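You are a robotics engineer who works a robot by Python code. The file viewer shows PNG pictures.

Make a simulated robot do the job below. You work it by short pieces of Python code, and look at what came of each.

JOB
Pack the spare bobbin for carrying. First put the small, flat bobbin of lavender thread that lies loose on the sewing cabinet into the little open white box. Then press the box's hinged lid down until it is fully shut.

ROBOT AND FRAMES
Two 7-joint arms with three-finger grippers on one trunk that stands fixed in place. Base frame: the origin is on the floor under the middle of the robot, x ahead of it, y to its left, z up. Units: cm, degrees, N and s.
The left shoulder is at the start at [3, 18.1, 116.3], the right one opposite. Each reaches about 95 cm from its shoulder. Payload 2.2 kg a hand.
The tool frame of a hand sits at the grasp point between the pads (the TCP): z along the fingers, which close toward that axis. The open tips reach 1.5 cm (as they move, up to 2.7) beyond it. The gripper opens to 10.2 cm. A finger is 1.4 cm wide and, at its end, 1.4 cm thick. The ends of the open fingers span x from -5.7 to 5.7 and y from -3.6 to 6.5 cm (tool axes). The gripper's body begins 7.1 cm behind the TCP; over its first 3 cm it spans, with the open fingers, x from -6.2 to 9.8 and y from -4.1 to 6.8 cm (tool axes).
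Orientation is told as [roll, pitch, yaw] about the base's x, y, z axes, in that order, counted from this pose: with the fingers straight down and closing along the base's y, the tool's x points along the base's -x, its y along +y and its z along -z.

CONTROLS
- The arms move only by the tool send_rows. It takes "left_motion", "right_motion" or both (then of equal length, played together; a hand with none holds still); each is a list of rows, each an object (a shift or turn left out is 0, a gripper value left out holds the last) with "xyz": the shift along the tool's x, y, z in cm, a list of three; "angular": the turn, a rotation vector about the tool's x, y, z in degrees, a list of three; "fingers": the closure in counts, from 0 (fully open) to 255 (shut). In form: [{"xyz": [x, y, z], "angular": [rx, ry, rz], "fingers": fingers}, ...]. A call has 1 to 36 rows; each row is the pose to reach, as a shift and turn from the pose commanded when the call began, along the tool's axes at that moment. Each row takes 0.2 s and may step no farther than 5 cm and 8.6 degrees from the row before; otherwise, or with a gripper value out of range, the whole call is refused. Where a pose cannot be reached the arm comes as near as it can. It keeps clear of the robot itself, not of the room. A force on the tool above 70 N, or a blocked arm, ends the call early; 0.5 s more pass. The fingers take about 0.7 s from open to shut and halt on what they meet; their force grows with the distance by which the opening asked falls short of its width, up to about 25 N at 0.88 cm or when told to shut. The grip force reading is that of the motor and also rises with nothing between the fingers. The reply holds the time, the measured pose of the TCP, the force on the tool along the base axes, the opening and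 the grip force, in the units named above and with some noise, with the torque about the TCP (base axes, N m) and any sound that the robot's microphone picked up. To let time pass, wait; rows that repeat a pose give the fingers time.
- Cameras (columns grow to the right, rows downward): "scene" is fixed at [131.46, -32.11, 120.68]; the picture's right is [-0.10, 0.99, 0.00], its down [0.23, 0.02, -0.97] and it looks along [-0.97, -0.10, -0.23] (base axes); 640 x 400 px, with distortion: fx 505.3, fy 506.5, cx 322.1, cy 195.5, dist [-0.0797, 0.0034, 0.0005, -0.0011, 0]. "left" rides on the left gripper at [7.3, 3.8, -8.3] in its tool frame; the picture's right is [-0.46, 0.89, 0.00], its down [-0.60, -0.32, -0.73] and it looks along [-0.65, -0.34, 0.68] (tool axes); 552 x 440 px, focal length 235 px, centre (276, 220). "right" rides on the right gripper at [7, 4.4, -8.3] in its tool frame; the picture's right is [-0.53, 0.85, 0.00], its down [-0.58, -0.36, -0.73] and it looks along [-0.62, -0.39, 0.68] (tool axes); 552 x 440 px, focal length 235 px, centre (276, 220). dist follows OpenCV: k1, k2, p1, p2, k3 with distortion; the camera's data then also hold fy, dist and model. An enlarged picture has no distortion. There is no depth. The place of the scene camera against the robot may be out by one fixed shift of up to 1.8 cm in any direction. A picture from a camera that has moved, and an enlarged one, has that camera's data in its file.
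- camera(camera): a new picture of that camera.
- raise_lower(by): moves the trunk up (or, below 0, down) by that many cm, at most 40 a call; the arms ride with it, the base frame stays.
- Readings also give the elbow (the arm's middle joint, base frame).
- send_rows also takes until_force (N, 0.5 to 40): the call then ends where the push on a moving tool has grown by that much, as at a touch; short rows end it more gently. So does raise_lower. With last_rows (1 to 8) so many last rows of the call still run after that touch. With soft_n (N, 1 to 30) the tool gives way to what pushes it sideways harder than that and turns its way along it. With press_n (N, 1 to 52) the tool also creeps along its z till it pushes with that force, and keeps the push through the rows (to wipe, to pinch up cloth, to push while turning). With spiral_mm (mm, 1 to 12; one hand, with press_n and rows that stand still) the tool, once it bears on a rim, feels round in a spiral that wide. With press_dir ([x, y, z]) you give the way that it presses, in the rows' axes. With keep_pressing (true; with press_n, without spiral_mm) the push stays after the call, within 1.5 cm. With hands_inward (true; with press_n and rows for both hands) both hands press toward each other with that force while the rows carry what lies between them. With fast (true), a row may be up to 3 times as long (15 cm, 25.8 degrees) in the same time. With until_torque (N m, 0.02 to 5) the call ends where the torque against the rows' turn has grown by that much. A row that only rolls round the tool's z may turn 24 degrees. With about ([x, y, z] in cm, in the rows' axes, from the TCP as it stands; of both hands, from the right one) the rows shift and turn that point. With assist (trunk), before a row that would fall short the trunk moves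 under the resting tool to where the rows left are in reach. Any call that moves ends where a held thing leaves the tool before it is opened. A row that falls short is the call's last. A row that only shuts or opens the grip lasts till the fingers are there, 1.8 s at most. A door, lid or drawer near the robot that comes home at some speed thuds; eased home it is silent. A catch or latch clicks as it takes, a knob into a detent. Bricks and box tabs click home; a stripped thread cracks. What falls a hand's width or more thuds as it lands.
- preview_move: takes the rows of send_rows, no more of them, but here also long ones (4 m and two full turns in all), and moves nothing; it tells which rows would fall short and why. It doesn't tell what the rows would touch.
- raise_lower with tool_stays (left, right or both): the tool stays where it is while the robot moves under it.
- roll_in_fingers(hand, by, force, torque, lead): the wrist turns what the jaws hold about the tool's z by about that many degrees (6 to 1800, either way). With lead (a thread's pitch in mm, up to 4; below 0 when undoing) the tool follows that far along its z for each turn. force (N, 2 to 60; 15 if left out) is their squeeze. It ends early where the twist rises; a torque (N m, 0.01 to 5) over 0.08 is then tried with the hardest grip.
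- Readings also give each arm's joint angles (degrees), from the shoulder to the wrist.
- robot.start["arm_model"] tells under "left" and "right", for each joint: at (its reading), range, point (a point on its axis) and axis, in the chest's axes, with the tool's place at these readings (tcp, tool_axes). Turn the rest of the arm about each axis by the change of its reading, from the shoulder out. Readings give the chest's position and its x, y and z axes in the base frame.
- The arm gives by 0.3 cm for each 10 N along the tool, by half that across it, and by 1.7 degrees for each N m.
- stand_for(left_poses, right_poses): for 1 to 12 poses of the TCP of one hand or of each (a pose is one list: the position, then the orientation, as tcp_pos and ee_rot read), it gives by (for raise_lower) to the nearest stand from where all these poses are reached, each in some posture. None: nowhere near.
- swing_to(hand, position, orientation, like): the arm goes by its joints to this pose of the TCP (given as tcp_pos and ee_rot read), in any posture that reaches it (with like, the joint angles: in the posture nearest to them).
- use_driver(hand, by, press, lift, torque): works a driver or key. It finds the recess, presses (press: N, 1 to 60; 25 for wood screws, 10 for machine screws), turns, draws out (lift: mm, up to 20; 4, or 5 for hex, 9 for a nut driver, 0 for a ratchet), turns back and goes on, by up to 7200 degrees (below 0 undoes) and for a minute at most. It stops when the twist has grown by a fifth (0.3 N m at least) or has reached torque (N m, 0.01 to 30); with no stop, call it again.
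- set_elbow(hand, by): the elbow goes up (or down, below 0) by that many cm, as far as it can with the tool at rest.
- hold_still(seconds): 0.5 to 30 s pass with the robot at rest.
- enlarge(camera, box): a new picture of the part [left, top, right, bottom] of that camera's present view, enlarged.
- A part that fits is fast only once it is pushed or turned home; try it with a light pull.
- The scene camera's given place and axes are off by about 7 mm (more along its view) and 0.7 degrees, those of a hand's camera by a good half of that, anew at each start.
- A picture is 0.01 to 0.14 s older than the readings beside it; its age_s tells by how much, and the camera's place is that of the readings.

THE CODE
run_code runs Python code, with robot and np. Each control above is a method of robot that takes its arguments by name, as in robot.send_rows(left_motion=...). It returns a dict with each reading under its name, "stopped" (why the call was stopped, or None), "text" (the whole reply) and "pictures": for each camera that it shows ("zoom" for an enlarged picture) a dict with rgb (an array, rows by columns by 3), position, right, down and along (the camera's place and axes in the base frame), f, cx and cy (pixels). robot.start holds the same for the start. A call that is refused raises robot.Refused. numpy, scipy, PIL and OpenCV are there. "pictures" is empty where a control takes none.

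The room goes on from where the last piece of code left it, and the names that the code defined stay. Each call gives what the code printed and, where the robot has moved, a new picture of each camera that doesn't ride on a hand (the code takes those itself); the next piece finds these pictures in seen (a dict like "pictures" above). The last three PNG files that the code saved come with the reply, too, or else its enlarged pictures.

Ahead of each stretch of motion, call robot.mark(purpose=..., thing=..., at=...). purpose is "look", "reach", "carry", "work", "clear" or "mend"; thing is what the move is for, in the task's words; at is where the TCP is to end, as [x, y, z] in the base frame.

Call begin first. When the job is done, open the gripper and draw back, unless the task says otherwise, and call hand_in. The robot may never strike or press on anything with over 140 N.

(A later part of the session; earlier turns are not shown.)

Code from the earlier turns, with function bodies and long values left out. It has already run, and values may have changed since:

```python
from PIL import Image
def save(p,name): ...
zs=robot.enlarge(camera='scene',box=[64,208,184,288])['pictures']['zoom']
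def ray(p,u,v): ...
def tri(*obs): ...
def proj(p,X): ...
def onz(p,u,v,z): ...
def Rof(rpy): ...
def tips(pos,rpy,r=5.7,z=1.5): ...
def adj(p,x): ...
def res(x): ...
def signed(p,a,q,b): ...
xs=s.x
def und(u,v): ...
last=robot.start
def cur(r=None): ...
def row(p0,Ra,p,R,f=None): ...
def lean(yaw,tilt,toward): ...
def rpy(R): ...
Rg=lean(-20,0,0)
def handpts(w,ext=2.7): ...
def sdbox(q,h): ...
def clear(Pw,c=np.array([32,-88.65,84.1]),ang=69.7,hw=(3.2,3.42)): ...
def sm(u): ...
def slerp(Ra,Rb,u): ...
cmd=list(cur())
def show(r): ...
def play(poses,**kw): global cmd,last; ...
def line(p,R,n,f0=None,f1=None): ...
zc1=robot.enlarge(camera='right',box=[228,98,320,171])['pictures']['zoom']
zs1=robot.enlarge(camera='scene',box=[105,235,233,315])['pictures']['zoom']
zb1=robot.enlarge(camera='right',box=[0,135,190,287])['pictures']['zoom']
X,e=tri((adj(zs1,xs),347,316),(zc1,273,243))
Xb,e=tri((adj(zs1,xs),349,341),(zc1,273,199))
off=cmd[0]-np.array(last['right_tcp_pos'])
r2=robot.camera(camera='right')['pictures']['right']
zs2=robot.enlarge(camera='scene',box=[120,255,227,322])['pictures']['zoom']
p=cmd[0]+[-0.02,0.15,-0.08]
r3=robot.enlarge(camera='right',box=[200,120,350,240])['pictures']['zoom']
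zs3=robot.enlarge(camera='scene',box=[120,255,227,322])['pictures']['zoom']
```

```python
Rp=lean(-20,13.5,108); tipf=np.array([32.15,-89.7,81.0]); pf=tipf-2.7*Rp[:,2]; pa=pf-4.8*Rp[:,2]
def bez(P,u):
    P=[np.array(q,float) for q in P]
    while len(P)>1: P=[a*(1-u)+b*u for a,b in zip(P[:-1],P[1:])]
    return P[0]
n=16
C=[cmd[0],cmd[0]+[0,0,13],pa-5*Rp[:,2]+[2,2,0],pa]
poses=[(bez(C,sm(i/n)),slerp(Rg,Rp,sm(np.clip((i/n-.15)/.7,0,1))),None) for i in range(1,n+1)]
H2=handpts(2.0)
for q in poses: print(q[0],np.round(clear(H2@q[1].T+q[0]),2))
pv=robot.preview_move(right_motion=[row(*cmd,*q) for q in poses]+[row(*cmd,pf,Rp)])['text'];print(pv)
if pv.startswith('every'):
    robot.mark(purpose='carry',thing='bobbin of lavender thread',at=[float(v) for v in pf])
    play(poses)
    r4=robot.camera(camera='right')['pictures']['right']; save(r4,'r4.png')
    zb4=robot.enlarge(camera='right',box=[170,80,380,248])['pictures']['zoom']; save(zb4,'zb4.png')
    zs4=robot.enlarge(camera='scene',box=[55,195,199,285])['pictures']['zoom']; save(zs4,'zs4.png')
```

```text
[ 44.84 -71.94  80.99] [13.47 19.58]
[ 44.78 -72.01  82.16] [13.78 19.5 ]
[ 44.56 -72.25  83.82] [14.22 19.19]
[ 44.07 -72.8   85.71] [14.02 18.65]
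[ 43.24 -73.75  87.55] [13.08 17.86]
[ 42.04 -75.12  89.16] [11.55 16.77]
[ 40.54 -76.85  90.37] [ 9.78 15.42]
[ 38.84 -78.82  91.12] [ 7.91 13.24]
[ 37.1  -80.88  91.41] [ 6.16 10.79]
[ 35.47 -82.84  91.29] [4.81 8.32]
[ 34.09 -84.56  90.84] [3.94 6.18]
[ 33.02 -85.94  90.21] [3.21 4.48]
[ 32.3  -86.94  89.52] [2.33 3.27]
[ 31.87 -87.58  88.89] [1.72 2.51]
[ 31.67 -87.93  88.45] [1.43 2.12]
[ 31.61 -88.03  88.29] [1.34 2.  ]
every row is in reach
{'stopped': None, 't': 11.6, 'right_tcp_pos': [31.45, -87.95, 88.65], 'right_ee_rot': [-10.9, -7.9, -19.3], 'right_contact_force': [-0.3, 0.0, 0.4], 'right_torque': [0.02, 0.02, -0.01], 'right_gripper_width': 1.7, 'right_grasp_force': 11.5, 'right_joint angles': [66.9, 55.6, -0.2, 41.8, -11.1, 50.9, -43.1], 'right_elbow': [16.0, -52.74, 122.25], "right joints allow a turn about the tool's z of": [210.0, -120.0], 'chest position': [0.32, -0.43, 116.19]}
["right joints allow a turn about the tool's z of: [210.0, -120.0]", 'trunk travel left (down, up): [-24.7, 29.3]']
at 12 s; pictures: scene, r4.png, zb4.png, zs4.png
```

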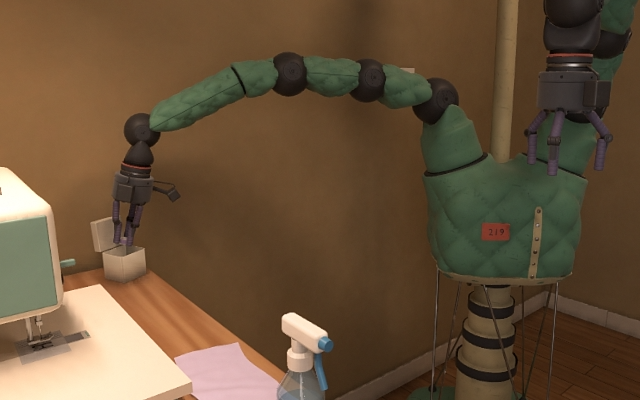

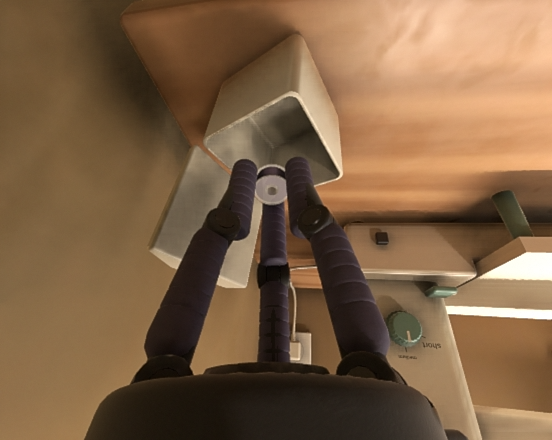

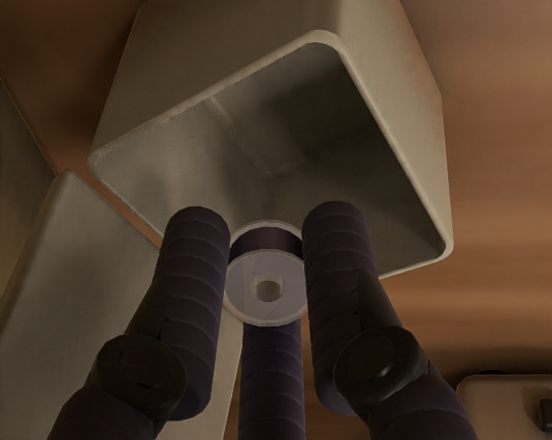

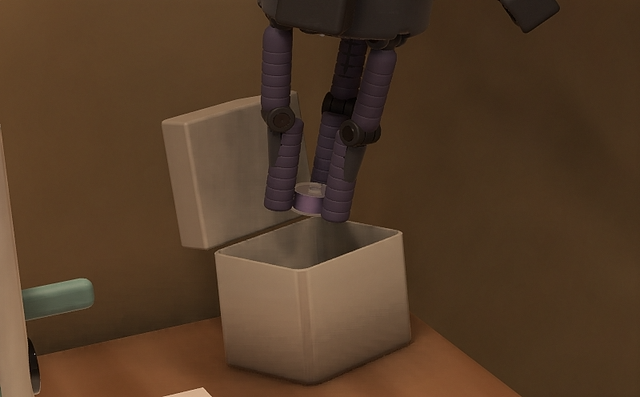

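```python
S=adj(zs4,xs)
res4={}
for k,a,b in (('B',(301,269),(452,251)),('C',(402,232),(328,31)),('D',(318,215),(88,159)),('bob',(312,190),(267,289))):
    res4[k],e=tri((S,*a),(zb4,*b));print(k,res4[k],e, onz(zb4,*b,84.15))
pc,Rc=cur(); print('bob expected',pc+Rc[:,2]*(80.75-79.03))
print('lid topD',tri((adj(zs,xs),305,38),(r4,150,249)),'lid topA',tri((adj(zs,xs),183,73),(r4,247,287)),'lowD',tri((adj(zs,xs),328,172),(zb4,69,171)))
for nm,(u,v) in dict(front1=(352,62),front2=(445,228),side1=(290,43),side2=(110,144),back1=(98,179),back2=(150,228),sideAB=(400,274)).items(): 
    q=onz(zb4,u,v,84.15);a=np.radians(69.7);d=q-[32.05,-88.65,0];print(nm,q,round(d[0]*np.cos(a)+d[1]*np.sin(a),2),round(-d[0]*np.sin(a)+d[1]*np.cos(a),2))
```

```text
B [ 35.77 -87.25  84.07] [0.03, 0.03] [ 35.72 -87.23  84.15]
C [ 29.7  -84.92  84.03] [0.13, 0.13] [ 29.71 -85.    84.15]
D [ 27.53 -90.62  84.06] [0.06, 0.06] [ 27.53 -90.62  84.15]
bob [ 31.39 -88.67  86.78] [0.05, 0.05] [ 33.24 -91.65  84.15]
bob expected [ 31.56 -88.33  86.98]
lid topD (array([ 27.05, -91.45,  90.85]), [0.06, 0.06]) lid topA (array([ 33.53, -93.75,  90.86]), [0.04, 0.04]) lowD (array([ 27.29, -90.92,  84.32]), [0.1, 0.1])
front1 [ 30.42 -85.15  84.15] 2.71 2.74
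front2 [ 34.97 -86.82  84.15] 2.73 -2.1
side1 [ 29.33 -85.6   84.15] 1.92 3.61
side2 [ 27.75 -89.89  84.15] -2.66 3.6
back1 [ 27.94 -91.03  84.15] -3.65 3.03
back2 [ 29.61 -91.68  84.15] -3.69 1.24
sideAB [ 35.44 -88.71  84.15] 1.12 -3.2
at 12 s; pictures: none, as the robot has not moved
```

```python
pf=cmd[0]+[0.31,-1.08,-4.9]
robot.mark(purpose='carry',thing='bobbin of lavender thread',at=[float(v) for v in pf])
play(line(pf,Rp,7),until_force=3)
zb5=robot.enlarge(camera='right',box=[150,100,400,300])['pictures']['zoom']; save(zb5,'zb5.png')
zs5=robot.enlarge(camera='scene',box=[55,195,199,285])['pictures']['zoom']; save(zs5,'zs5.png')
```

```text
{'stopped': None, 't': 15.0, 'right_tcp_pos': [31.89, -89.19, 83.68], 'right_ee_rot': [-10.9, -8.0, -19.3], 'right_contact_force': [-0.4, 0.2, -0.5], 'right_torque': [0.0, 0.0, 0.0], 'right_gripper_width': 1.7, 'right_grasp_force': 11.4, 'right_joint angles': [67.5, 67.2, -3.5, 30.7, -10.3, 53.5, -44.5], 'right_elbow': [16.77, -53.28, 116.29], "right joints allow a turn about the tool's z of": [210.0, -120.0], 'chest position': [0.32, -0.43, 116.19]}
["right joints allow a turn about the tool's z of: [210.0, -120.0]", 'trunk travel left (down, up): [-24.7, 29.3]']
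at 15 s; pictures: scene, zb5.png, zs5.png
```

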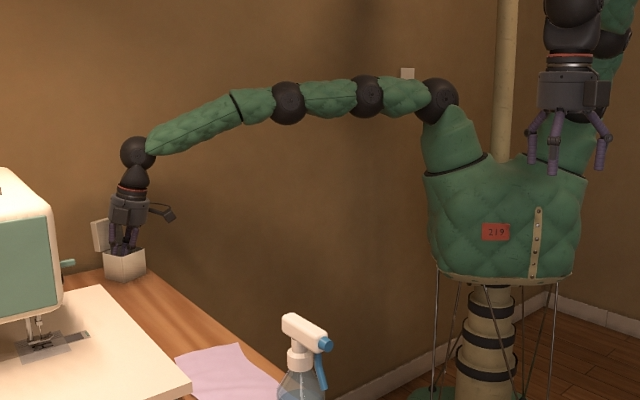

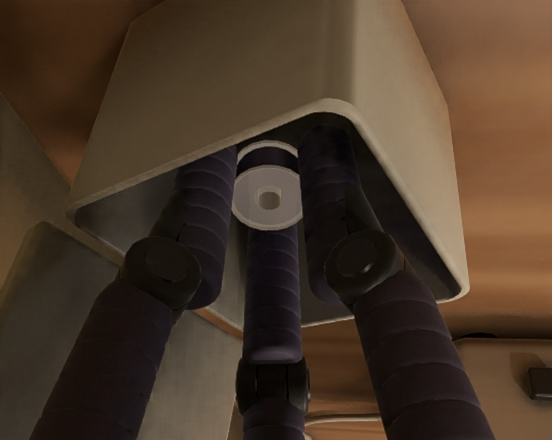

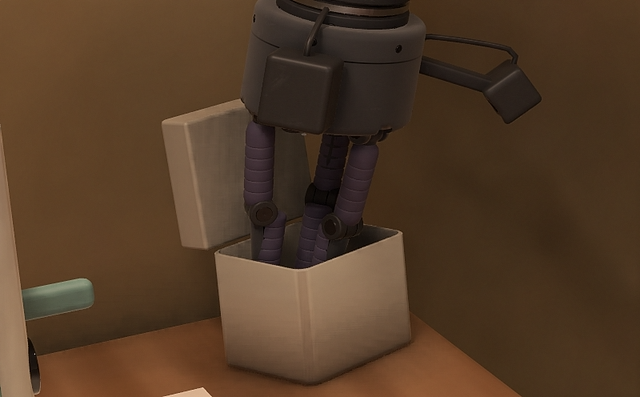

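```python
robot.mark(purpose='clear',thing='bobbin of lavender thread',at=[float(v) for v in cmd[0]])
play([(cmd[0],Rp,193)])
zb6=robot.enlarge(camera='right',box=[150,100,400,300])['pictures']['zoom']; save(zb6,'zb6.png')
zs6=robot.enlarge(camera='scene',box=[55,195,199,285])['pictures']['zoom']; save(zs6,'zs6.png')
```

```text
{'stopped': None, 't': 15.6, 'right_tcp_pos': [31.82, -89.13, 83.58], 'right_ee_rot': [-10.6, -8.4, -19.3], 'right_contact_force': [-0.1, -0.3, -0.5], 'right_mean force': [0.12, -0.19, 0.0], 'right_torque': [0.0, 0.0, 0.01], 'right_gripper_width': 2.25, 'right_grasp_force': 0.1, 'right_joint angles': [67.6, 66.7, -3.1, 31.4, -9.7, 52.9, -44.7], 'right_elbow': [16.56, -53.31, 116.54], "right joints allow a turn about the tool's z of": [210.0, -120.0], 'chest position': [0.32, -0.43, 116.19]}
["right joints allow a turn about the tool's z of: [210.0, -120.0]", 'trunk travel left (down, up): [-24.7, 29.3]']
at 16 s; pictures: scene, zb6.png, zs6.png
```

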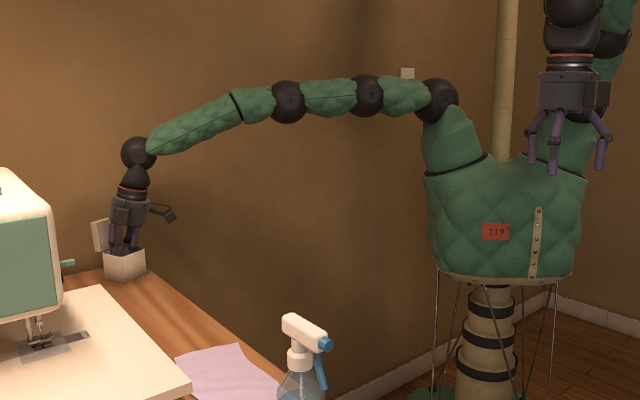

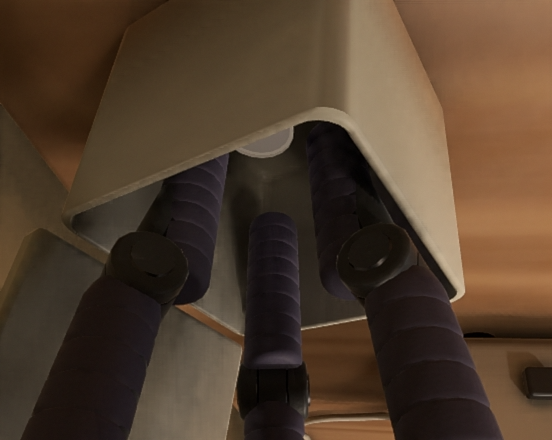

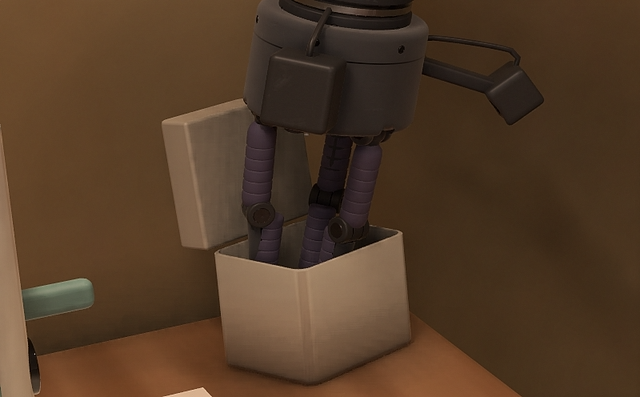

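```python
print('bobbin rim pts on z=79.2',onz(zb6,293,130,79.2),onz(zb6,263,158,79.2),onz(zb6,241,150,79.2))
a=np.radians(69.5); U=np.array([np.cos(a),np.sin(a),0]); V=np.array([-np.sin(a),np.cos(a),0]); Z=np.array([0,0,1.])
cbox=np.array([31.85,-88.65,0]); hinge=cbox-3.47*U+84.05*Z
off=np.array([0.08,0.0,-0.22])   # commanded minus measured
EXT=2.55; RF=0.85
def Rlid(phi): return lean(-20,13.5+13.5*sm(np.clip(phi/93,0,1)),108)
def contact_pose(phi,gap=0,s=5.3,L=6.7,T=2.07):
    R=Rlid(phi); f=np.radians(phi); e=np.cos(f)*U+np.sin(f)*Z; n=-np.sin(f)*U+np.cos(f)*Z; z=R[:,2]
    if z@n>0:   # side of finger on the lid's edge
        m=np.cross(V,z); m/=np.linalg.norm(m); m*=np.sign(m@U)
        tip=hinge+L*e+T*n-(0.7+gap)*m+z*(L-s)/np.sqrt(1-(z@V)**2)
    else:
        m=-n+(n@z)*z; m/=np.linalg.norm(m)
        tip=hinge+s*e+(T+gap)*n-0.7*m
    tip-=V*((tip-hinge)@V+0.2)
    return tip-R@np.array([0,RF,EXT]),R
for ph in (93,85,75,68,60,45,30,15,5,0):
    p,R=contact_pose(ph); print(ph,p,rpy(R),round((p-cbox)@U,2))
pp,Rpre=contact_pose(93,gap=0.7)
n=20
C=[cmd[0],cmd[0]-9*Rp[:,2],cmd[0]-17*Rp[:,2],pp+off-8*Rpre[:,2]-1.5*U,pp+off]
poses=[]
for i in range(1,n+1):
    u=sm(i/n); poses.append((bez(C,u),slerp(Rp,Rpre,sm(np.clip((u-.2)/.6,0,1))),193+57*sm(np.clip(u/.45,0,1))))
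for q in poses:
    w=max(0.3,2.25-(q[2]-193)*0.04);P=handpts(w)@q[1].T+q[0]-off
    print(q[0],round(q[2]),np.round(clear(P,c=cbox+84.1*Z),2),round((P[:,0]+P[:,1]).min(),1))
arc=[(contact_pose(ph)[0]+off,contact_pose(ph)[1]) for ph in np.linspace(93,0,10)]
print(robot.preview_move(right_motion=[row(*cmd,*q) for q in poses+arc])['text'])
```

```text
bobbin rim pts on z=79.2 [ 32.59 -89.82  79.2 ] [ 32.63 -91.34  79.2 ] [ 31.93 -91.5   79.2 ]
93 [ 28.9  -94.96  92.17] [-21.88 -16.23 -16.84] -6.94
85 [ 29.23 -94.09  92.44] [-21.63 -16.07 -16.91] -6.01
75 [ 29.67 -92.98  92.58] [-20.75 -15.47 -17.15] -4.82
68 [ 29.98 -92.26  92.57] [-19.84 -14.85 -17.39] -4.03
60 [ 30.27 -91.58  92.51] [-18.58 -13.98 -17.7 ] -3.3
45 [ 30.82 -90.39  92.09] [-15.94 -12.11 -18.3 ] -1.99
30 [ 31.31 -89.33  91.31] [-13.39 -10.25 -18.79] -0.83
15 [ 31.71 -88.46  90.22] [-11.47  -8.83 -19.11] 0.13
5 [ 31.92 -87.97  89.37] [-10.8   -8.33 -19.21] 0.66
0 [ 32.01 -87.72  88.92] [-10.71  -8.26 -19.22] 0.93
[ 31.9  -89.06  83.65] 193 [0.51 0.64] -62.2
[ 31.85 -88.89  84.37] 194 [0.63 1.3 ] -62.1
[ 31.76 -88.64  85.49] 196 [0.83 1.55] -61.9
[ 31.64 -88.34  86.94] 201 [1.   1.76] -61.7
[ 31.48 -88.03  88.61] 209 [1.94 2.08] -61.6
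[ 31.28 -87.79  90.4 ] 220 [3.67 2.35] -61.6
[ 31.02 -87.68  92.19] 232 [5.49 2.46] -61.6
[ 30.69 -87.77  93.84] 243 [7.2  2.41] -61.9
[ 30.31 -88.11  95.25] 250 [8.53 2.77] -62.5
[ 29.89 -88.7   96.32] 250 [9.55 3.3 ] -63.3
[ 29.46 -89.53  96.98] 250 [10.19  3.64] -64.4
[ 29.06 -90.54  97.2 ] 250 [10.33  3.67] -65.6
[ 28.72 -91.61  97.02] 250 [10.12  3.32] -66.9
[ 28.48 -92.67  96.48] 250 [9.68 2.78] -68.1
[ 28.37 -93.62  95.68] 250 [9.08 1.98] -69.2
[ 28.37 -94.39  94.74] 250 [8.41 1.22] -70.0
[ 28.46 -94.95  93.79] 250 [7.74 1.01] -70.4
[ 28.59 -95.31  92.97] 250 [7.18 0.99] -70.7
[ 28.7  -95.51  92.41] 250 [6.78 0.91] -70.8
[ 28.75 -95.57  92.21] 250 [6.64 0.87] -70.8
every row is in reach
at 16 s; pictures: scene
```

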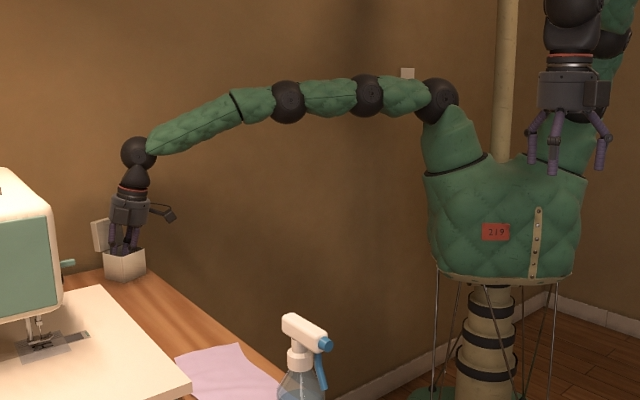

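```python
robot.mark(purpose='reach',thing="box's hinged lid",at=[float(v) for v in pp])
play(poses)
r7=robot.camera(camera='right')['pictures']['right']; save(r7,'r7.png')
zb7=robot.enlarge(camera='right',box=[170,30,420,230])['pictures']['zoom']; save(zb7,'zb7.png')
zs7=robot.enlarge(camera='scene',box=[45,185,205,285])['pictures']['zoom']; save(zs7,'zs7.png')
for T in tips(last['right_tcp_pos'],last['right_ee_rot'],RF,EXT): print(T,proj(adj(zs7,xs),T),proj(zb7,T))
```

```text
{'stopped': None, 't': 20.0, 'right_tcp_pos': [28.6, -95.51, 92.46], 'right_ee_rot': [-21.8, -16.1, -16.8], 'right_contact_force': [0.4, -0.6, 0.2], 'right_torque': [-0.01, -0.03, 0.0], 'right_gripper_width': 0.04, 'right_grasp_force': 1.9, 'right_joint angles': [71.0, 56.9, -1.5, 36.4, -8.4, 42.3, -48.7], 'right_elbow': [13.89, -54.08, 122.26], "right joints allow a turn about the tool's z of": [220.0, -120.0], 'chest position': [0.32, -0.45, 116.03]}
["right joints allow a turn about the tool's z of: [220.0, -120.0]", 'trunk travel left (down, up): [-24.7, 29.3]']
[ 29.27 -95.88  89.88] [217.26 144.65] [256.45 312.71]
[ 29.48 -97.18  90.54] [193.15 134.33] [229.69 352.87]
[ 28.12 -96.77  90.13] [213.12 134.9 ] [198.24 314.74]
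at 20 s; pictures: scene, r7.png, zb7.png, zs7.png
```

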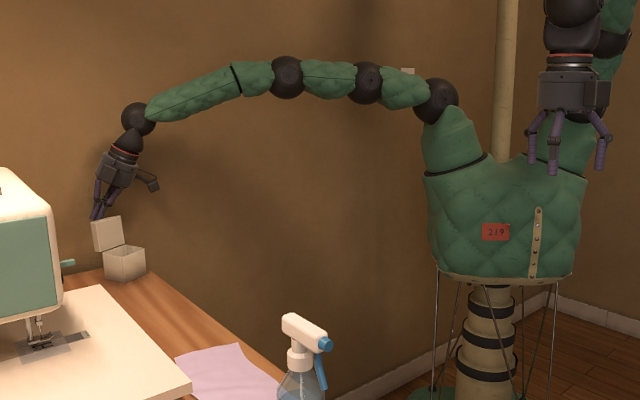

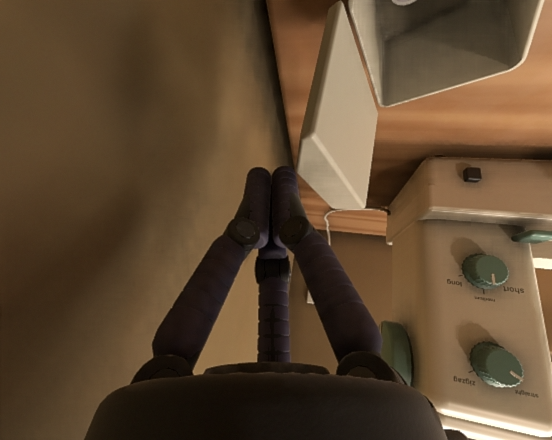

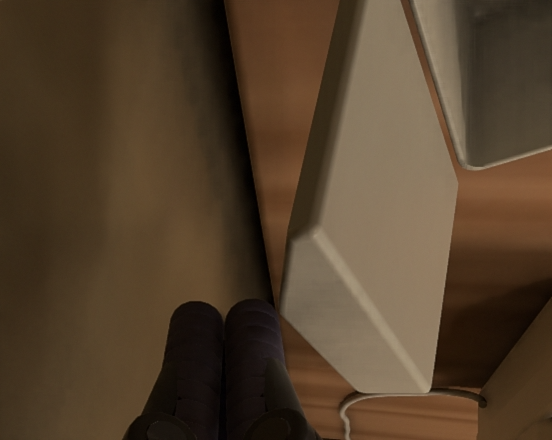

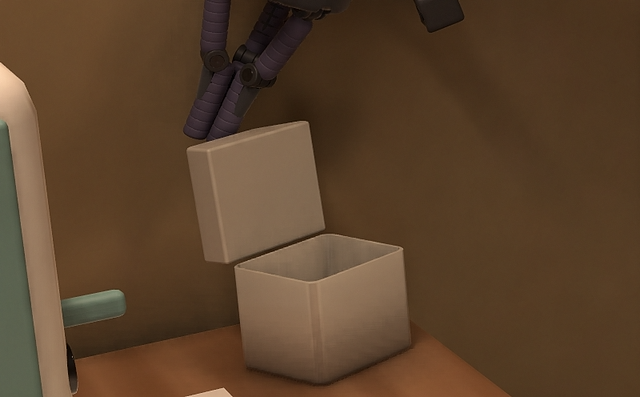

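```python
S=adj(zs,xs)
def bx(X): return np.array([(X-cbox)@U,(X-cbox)@V,X[2]])
for k,a_,b_ in (('topA',(183,73),(431,391)),('topAback',(154,72),(359,391)),('kink',(240,46),(280,313)),('topD',(305,38),(316,234)),('lowA',(203,217),(458,182)),('A',(215,220),(465,169))):
    X,e=tri((S,*a_),(zb7,*b_));print(k,bx(X),e,bx(onz(zb7,*b_,90.8)))
print('Dback',bx(onz(zb7,288,237,90.8)))
for T in tips(last['right_tcp_pos'],last['right_ee_rot'],RF,EXT): print(bx(T))
zb8=robot.enlarge(camera='right',box=[280,0,552,217])['pictures']['zoom']; save(zb8,'zb8.png')
zs8=robot.enlarge(camera='scene',box=[60,195,167,262])['pictures']['zoom']; save(zs8,'zs8.png')
```

```text
topA [-4.19 -3.39 90.94] [0.04, 0.04] [-4.32 -3.82 90.8 ]
topAback [-6.12 -3.39 90.77] [0.06, 0.06] [-6.16 -3.44 90.8 ]
kink [-6.06  1.24 90.84] [0.09, 0.09] [-6.22  1.04 90.8 ]
topD [-4.22  3.36 90.93] [0.12, 0.12] [-4.42  3.08 90.8 ]
lowA [-3.71 -3.6  84.28] [0.04, 0.04] [-2.2   3.33 90.8 ]
A [-3.43 -3.28 84.12] [0.11, 0.11] [-2.07  3.52 90.8 ]
Dback [-4.88  3.19 90.8 ]
[-7.67 -0.11 89.88]
[-8.82 -0.76 90.54]
[-8.91  0.65 90.13]
at 20 s; pictures: zb8.png, zs8.png
```

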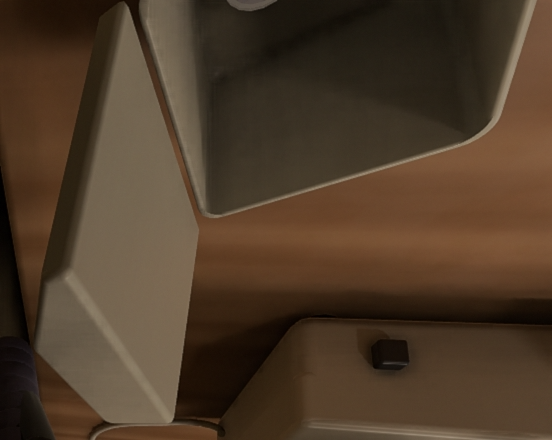

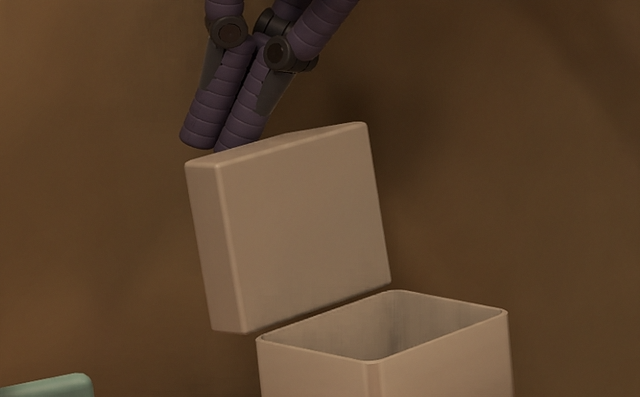

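```python
hinge=cbox-3.58*U+84.05*Z-0.35*V
def cp(ph,gap=0):
    p,R=contact_pose(ph,gap,s=5.2); return (p+off,R,None)
robot.mark(purpose='work',thing="box's hinged lid",at=[float(v) for v in contact_pose(0,s=5.2)[0]])
play([cp(93,0.35),cp(93)]+[cp(ph) for ph in np.linspace(89,53,10)],until_force=5)
r9=robot.camera(camera='right')['pictures']['right']; save(r9,'r9.png')
zs9=robot.enlarge(camera='scene',box=[45,185,205,285])['pictures']['zoom']; save(zs9,'zs9.png')
```

```text
{'stopped': None, 't': 23.5, 'right_tcp_pos': [30.71, -91.27, 92.24], 'right_ee_rot': [-17.5, -13.3, -17.9], 'right_contact_force': [0.0, 0.3, -0.3], 'right_torque': [0.03, -0.01, 0.0], 'right_gripper_width': 0.04, 'right_grasp_force': 1.7, 'right_joint angles': [68.1, 50.8, 1.8, 44.1, -11.1, 43.0, -44.0], 'right_elbow': [14.54, -52.74, 125.18], "right joints allow a turn about the tool's z of": [210.0, -120.0], 'chest position': [0.33, -0.43, 116.03]}
["right joints allow a turn about the tool's z of: [210.0, -120.0]", 'trunk travel left (down, up): [-24.7, 29.3]']
at 23 s; pictures: scene, r9.png, zs9.png
```

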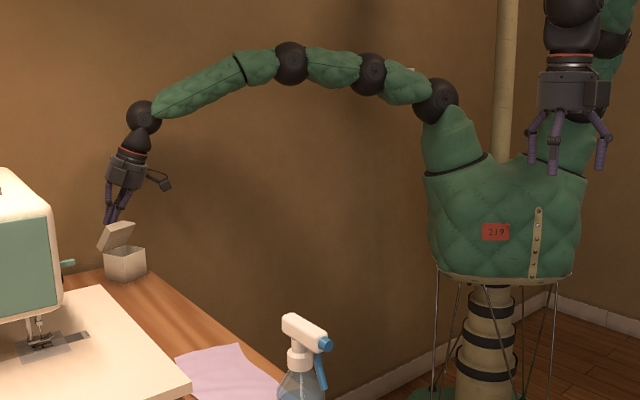

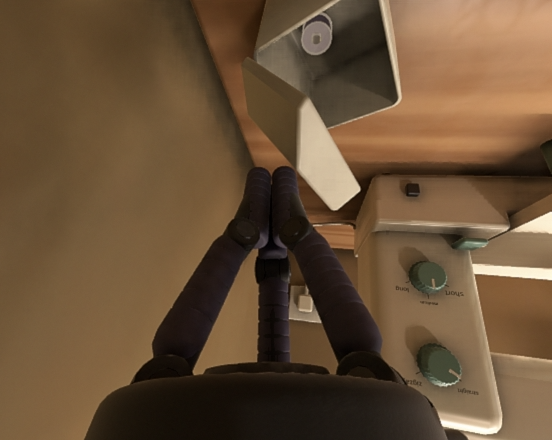

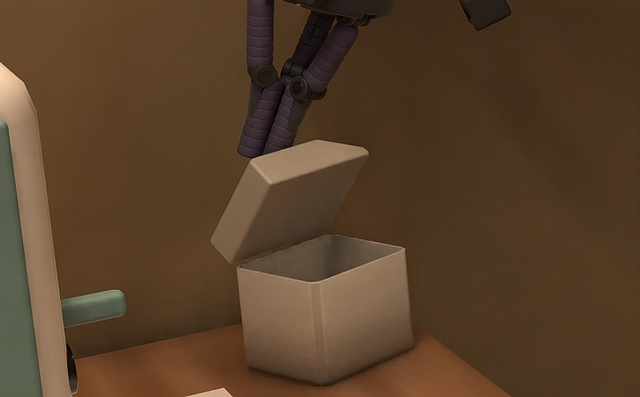

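```python
play([cp(ph) for ph in np.linspace(48.5,4,11)]+[cp(2),cp(0)]+[cp(0,-g) for g in (.15,.3,.45,.6,.75)],until_force=8)
r10=robot.camera(camera='right')['pictures']['right']; save(r10,'r10.png')
zs10=robot.enlarge(camera='scene',box=[72,218,179,285])['pictures']['zoom']; save(zs10,'zs10.png')
zb10=robot.enlarge(camera='right',box=[170,60,370,220])['pictures']['zoom']; save(zb10,'zb10.png')
```

```text
{'stopped': "stopped in row 18 (right hand): the force on the tool changed by as much as was asked; the commanded pose now lies on the row's line, as far along as the tool got", 't': 27.6, 'right_tcp_pos': [32.1, -88.4, 89.07], 'right_ee_rot': [-10.8, -8.5, -19.3], 'right_contact_force': [0.3, -1.9, 2.2], 'right_torque': [0.02, 0.02, 0.01], 'right_gripper_width': 0.04, 'right_grasp_force': 1.8, 'right_joint angles': [66.4, 56.1, 0.1, 39.6, -10.8, 52.1, -42.9], 'right_elbow': [16.27, -52.67, 122.78], "right joints allow a turn about the tool's z of": [210.0, -130.0], 'chest position': [0.33, -0.41, 116.02]}
["right joints allow a turn about the tool's z of: [210.0, -130.0]", 'trunk travel left (down, up): [-24.7, 29.3]', 'heard: thud', "stopped in row 18 (right hand): the force on the tool changed by as much as was asked; the commanded pose now lies on the row's line, as far along as the tool got"]
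at 28 s; pictures: scene, r10.png, zs10.png, zb10.png
```

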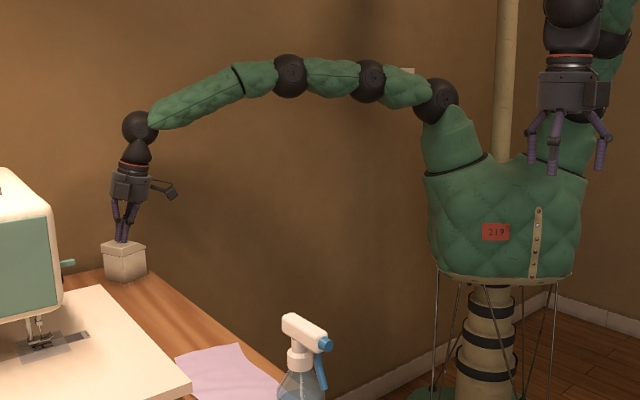

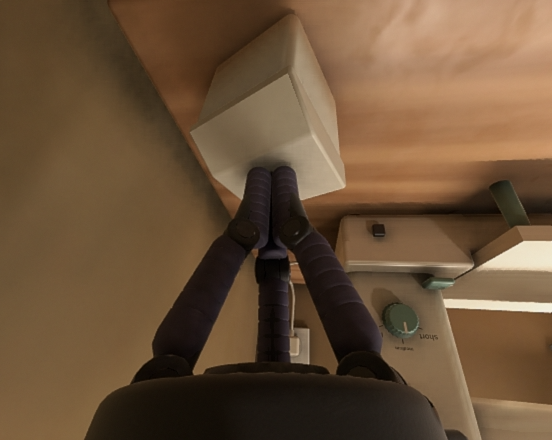

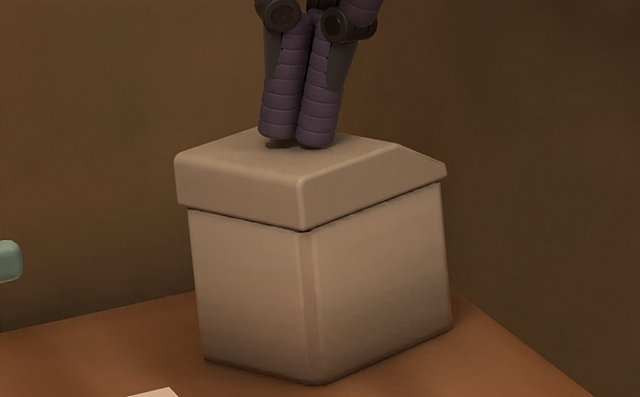

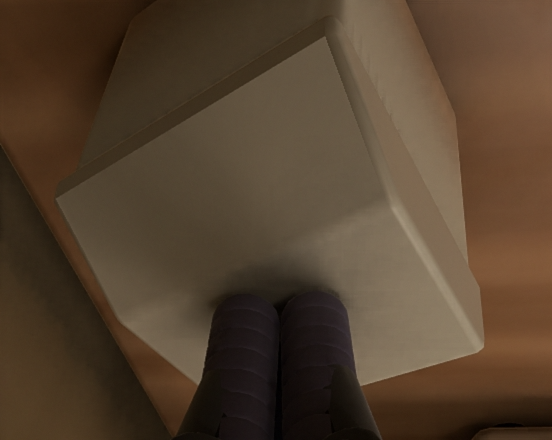

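```python
S=adj(zs10,xs)
def onv(p,u,v,vv):
    o,d=ray(p,u,v); return bx(o+d*(vv-(o-cbox)@V)/(d@V))
print('top side edge',onv(S,177,155,-3.45),onv(S,301,178,-3.45))
print('low side edge',onv(S,180,205,-3.45),onv(S,303,230,-3.45))
print('rim (open pic)',onv(adj(zs,xs),215,220,-3.3),onv(adj(zs,xs),313,242,-3.3))
for k,a_,b_ in (('frontB',(301,178),(482,349)),('kinkfront',(397,144),(392,203))):
    X,e=tri((S,*a_),(zb10,*b_));print(k,bx(X),e)
im=Image.fromarray(zs10['rgb'].astype(np.uint8)).crop((160,120,470,270)).resize((1240,600),Image.BICUBIC); im.save('seam.png')
```

```text
top side edge [-3.26 -3.45 86.12] [ 3.32 -3.45 86.18]
low side edge [-3.41 -3.45 84.09] [ 3.14 -3.45 84.12]
rim (open pic) [-3.27 -3.3  84.09] [ 2.9  -3.3  84.01]
frontB [ 3.23 -3.45 86.22] [0.08, 0.08]
kinkfront [ 3.22  1.07 86.21] [0.16, 0.16]
at 28 s; pictures: seam.png
```

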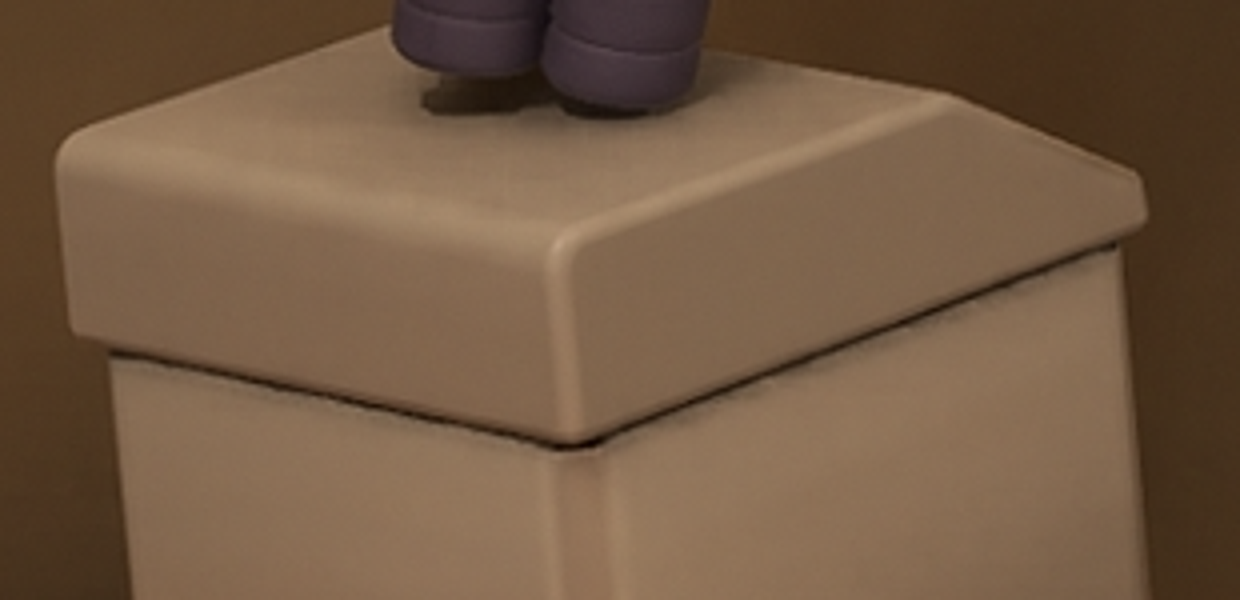

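```python
pe=np.array([33,-77,101.]); Re=lean(-20,5,108); n=10
C=[cmd[0],cmd[0]+[0,0.5,8],pe]
poses=[(bez(C,sm(i/n)),slerp(cmd[1],Re,sm(np.clip((i/n-.15)/.85,0,1))),250*(1-sm(np.clip((i/n-.25)/.65,0,1)))) for i in range(1,n+1)]
pv=robot.preview_move(right_motion=[row(*cmd,*q) for q in poses])['text'];print(pv)
if pv.startswith('every'):
    robot.mark(purpose='clear',thing="box's hinged lid",at=[float(v) for v in pe])
    play(poses)
    r11=robot.camera(camera='right')['pictures']['right']; save(r11,'r11.png')
    zs11=robot.enlarge(camera='scene',box=[72,218,179,285])['pictures']['zoom']; save(zs11,'zs11.png')
```

```text
every row is in reach
{'stopped': None, 't': 30.2, 'right_tcp_pos': [33.19, -76.66, 101.0], 'right_ee_rot': [-3.8, -2.9, -19.8], 'right_contact_force': [0.0, -0.3, -0.5], 'right_torque': [0.0, -0.03, 0.0], 'right_gripper_width': 9.94, 'right_grasp_force': 0.0, 'right_joint angles': [59.7, 30.3, 5.7, 64.2, -12.8, 58.0, -35.3], 'right_elbow': [14.87, -47.68, 136.5], "right joints allow a turn about the tool's z of": [200.0, -130.0], 'chest position': [0.39, -0.26, 116.01]}
["right joints allow a turn about the tool's z of: [200.0, -130.0]", 'trunk travel left (down, up): [-24.7, 29.3]']
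at 30 s; pictures: scene, r11.png, zs11.png
```

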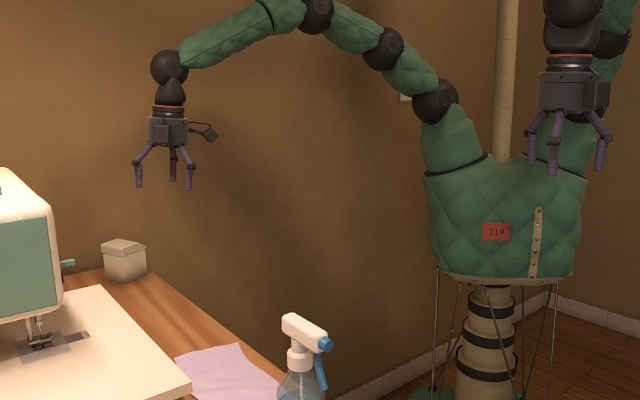

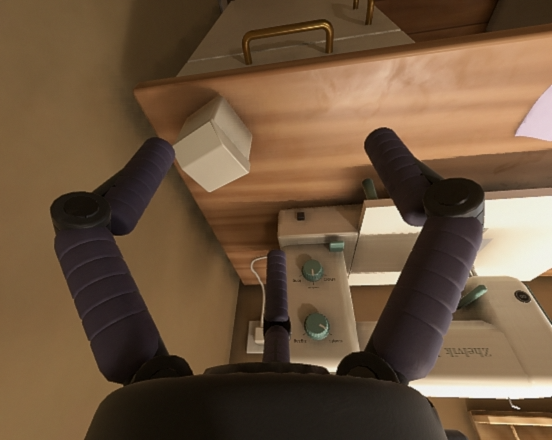

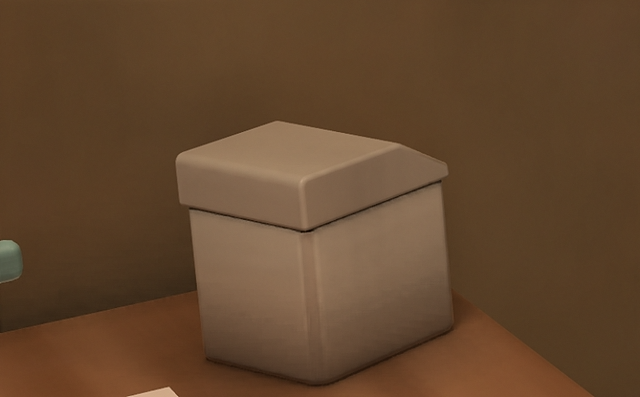

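Request:
hand_in()

```text
Handed in.
```

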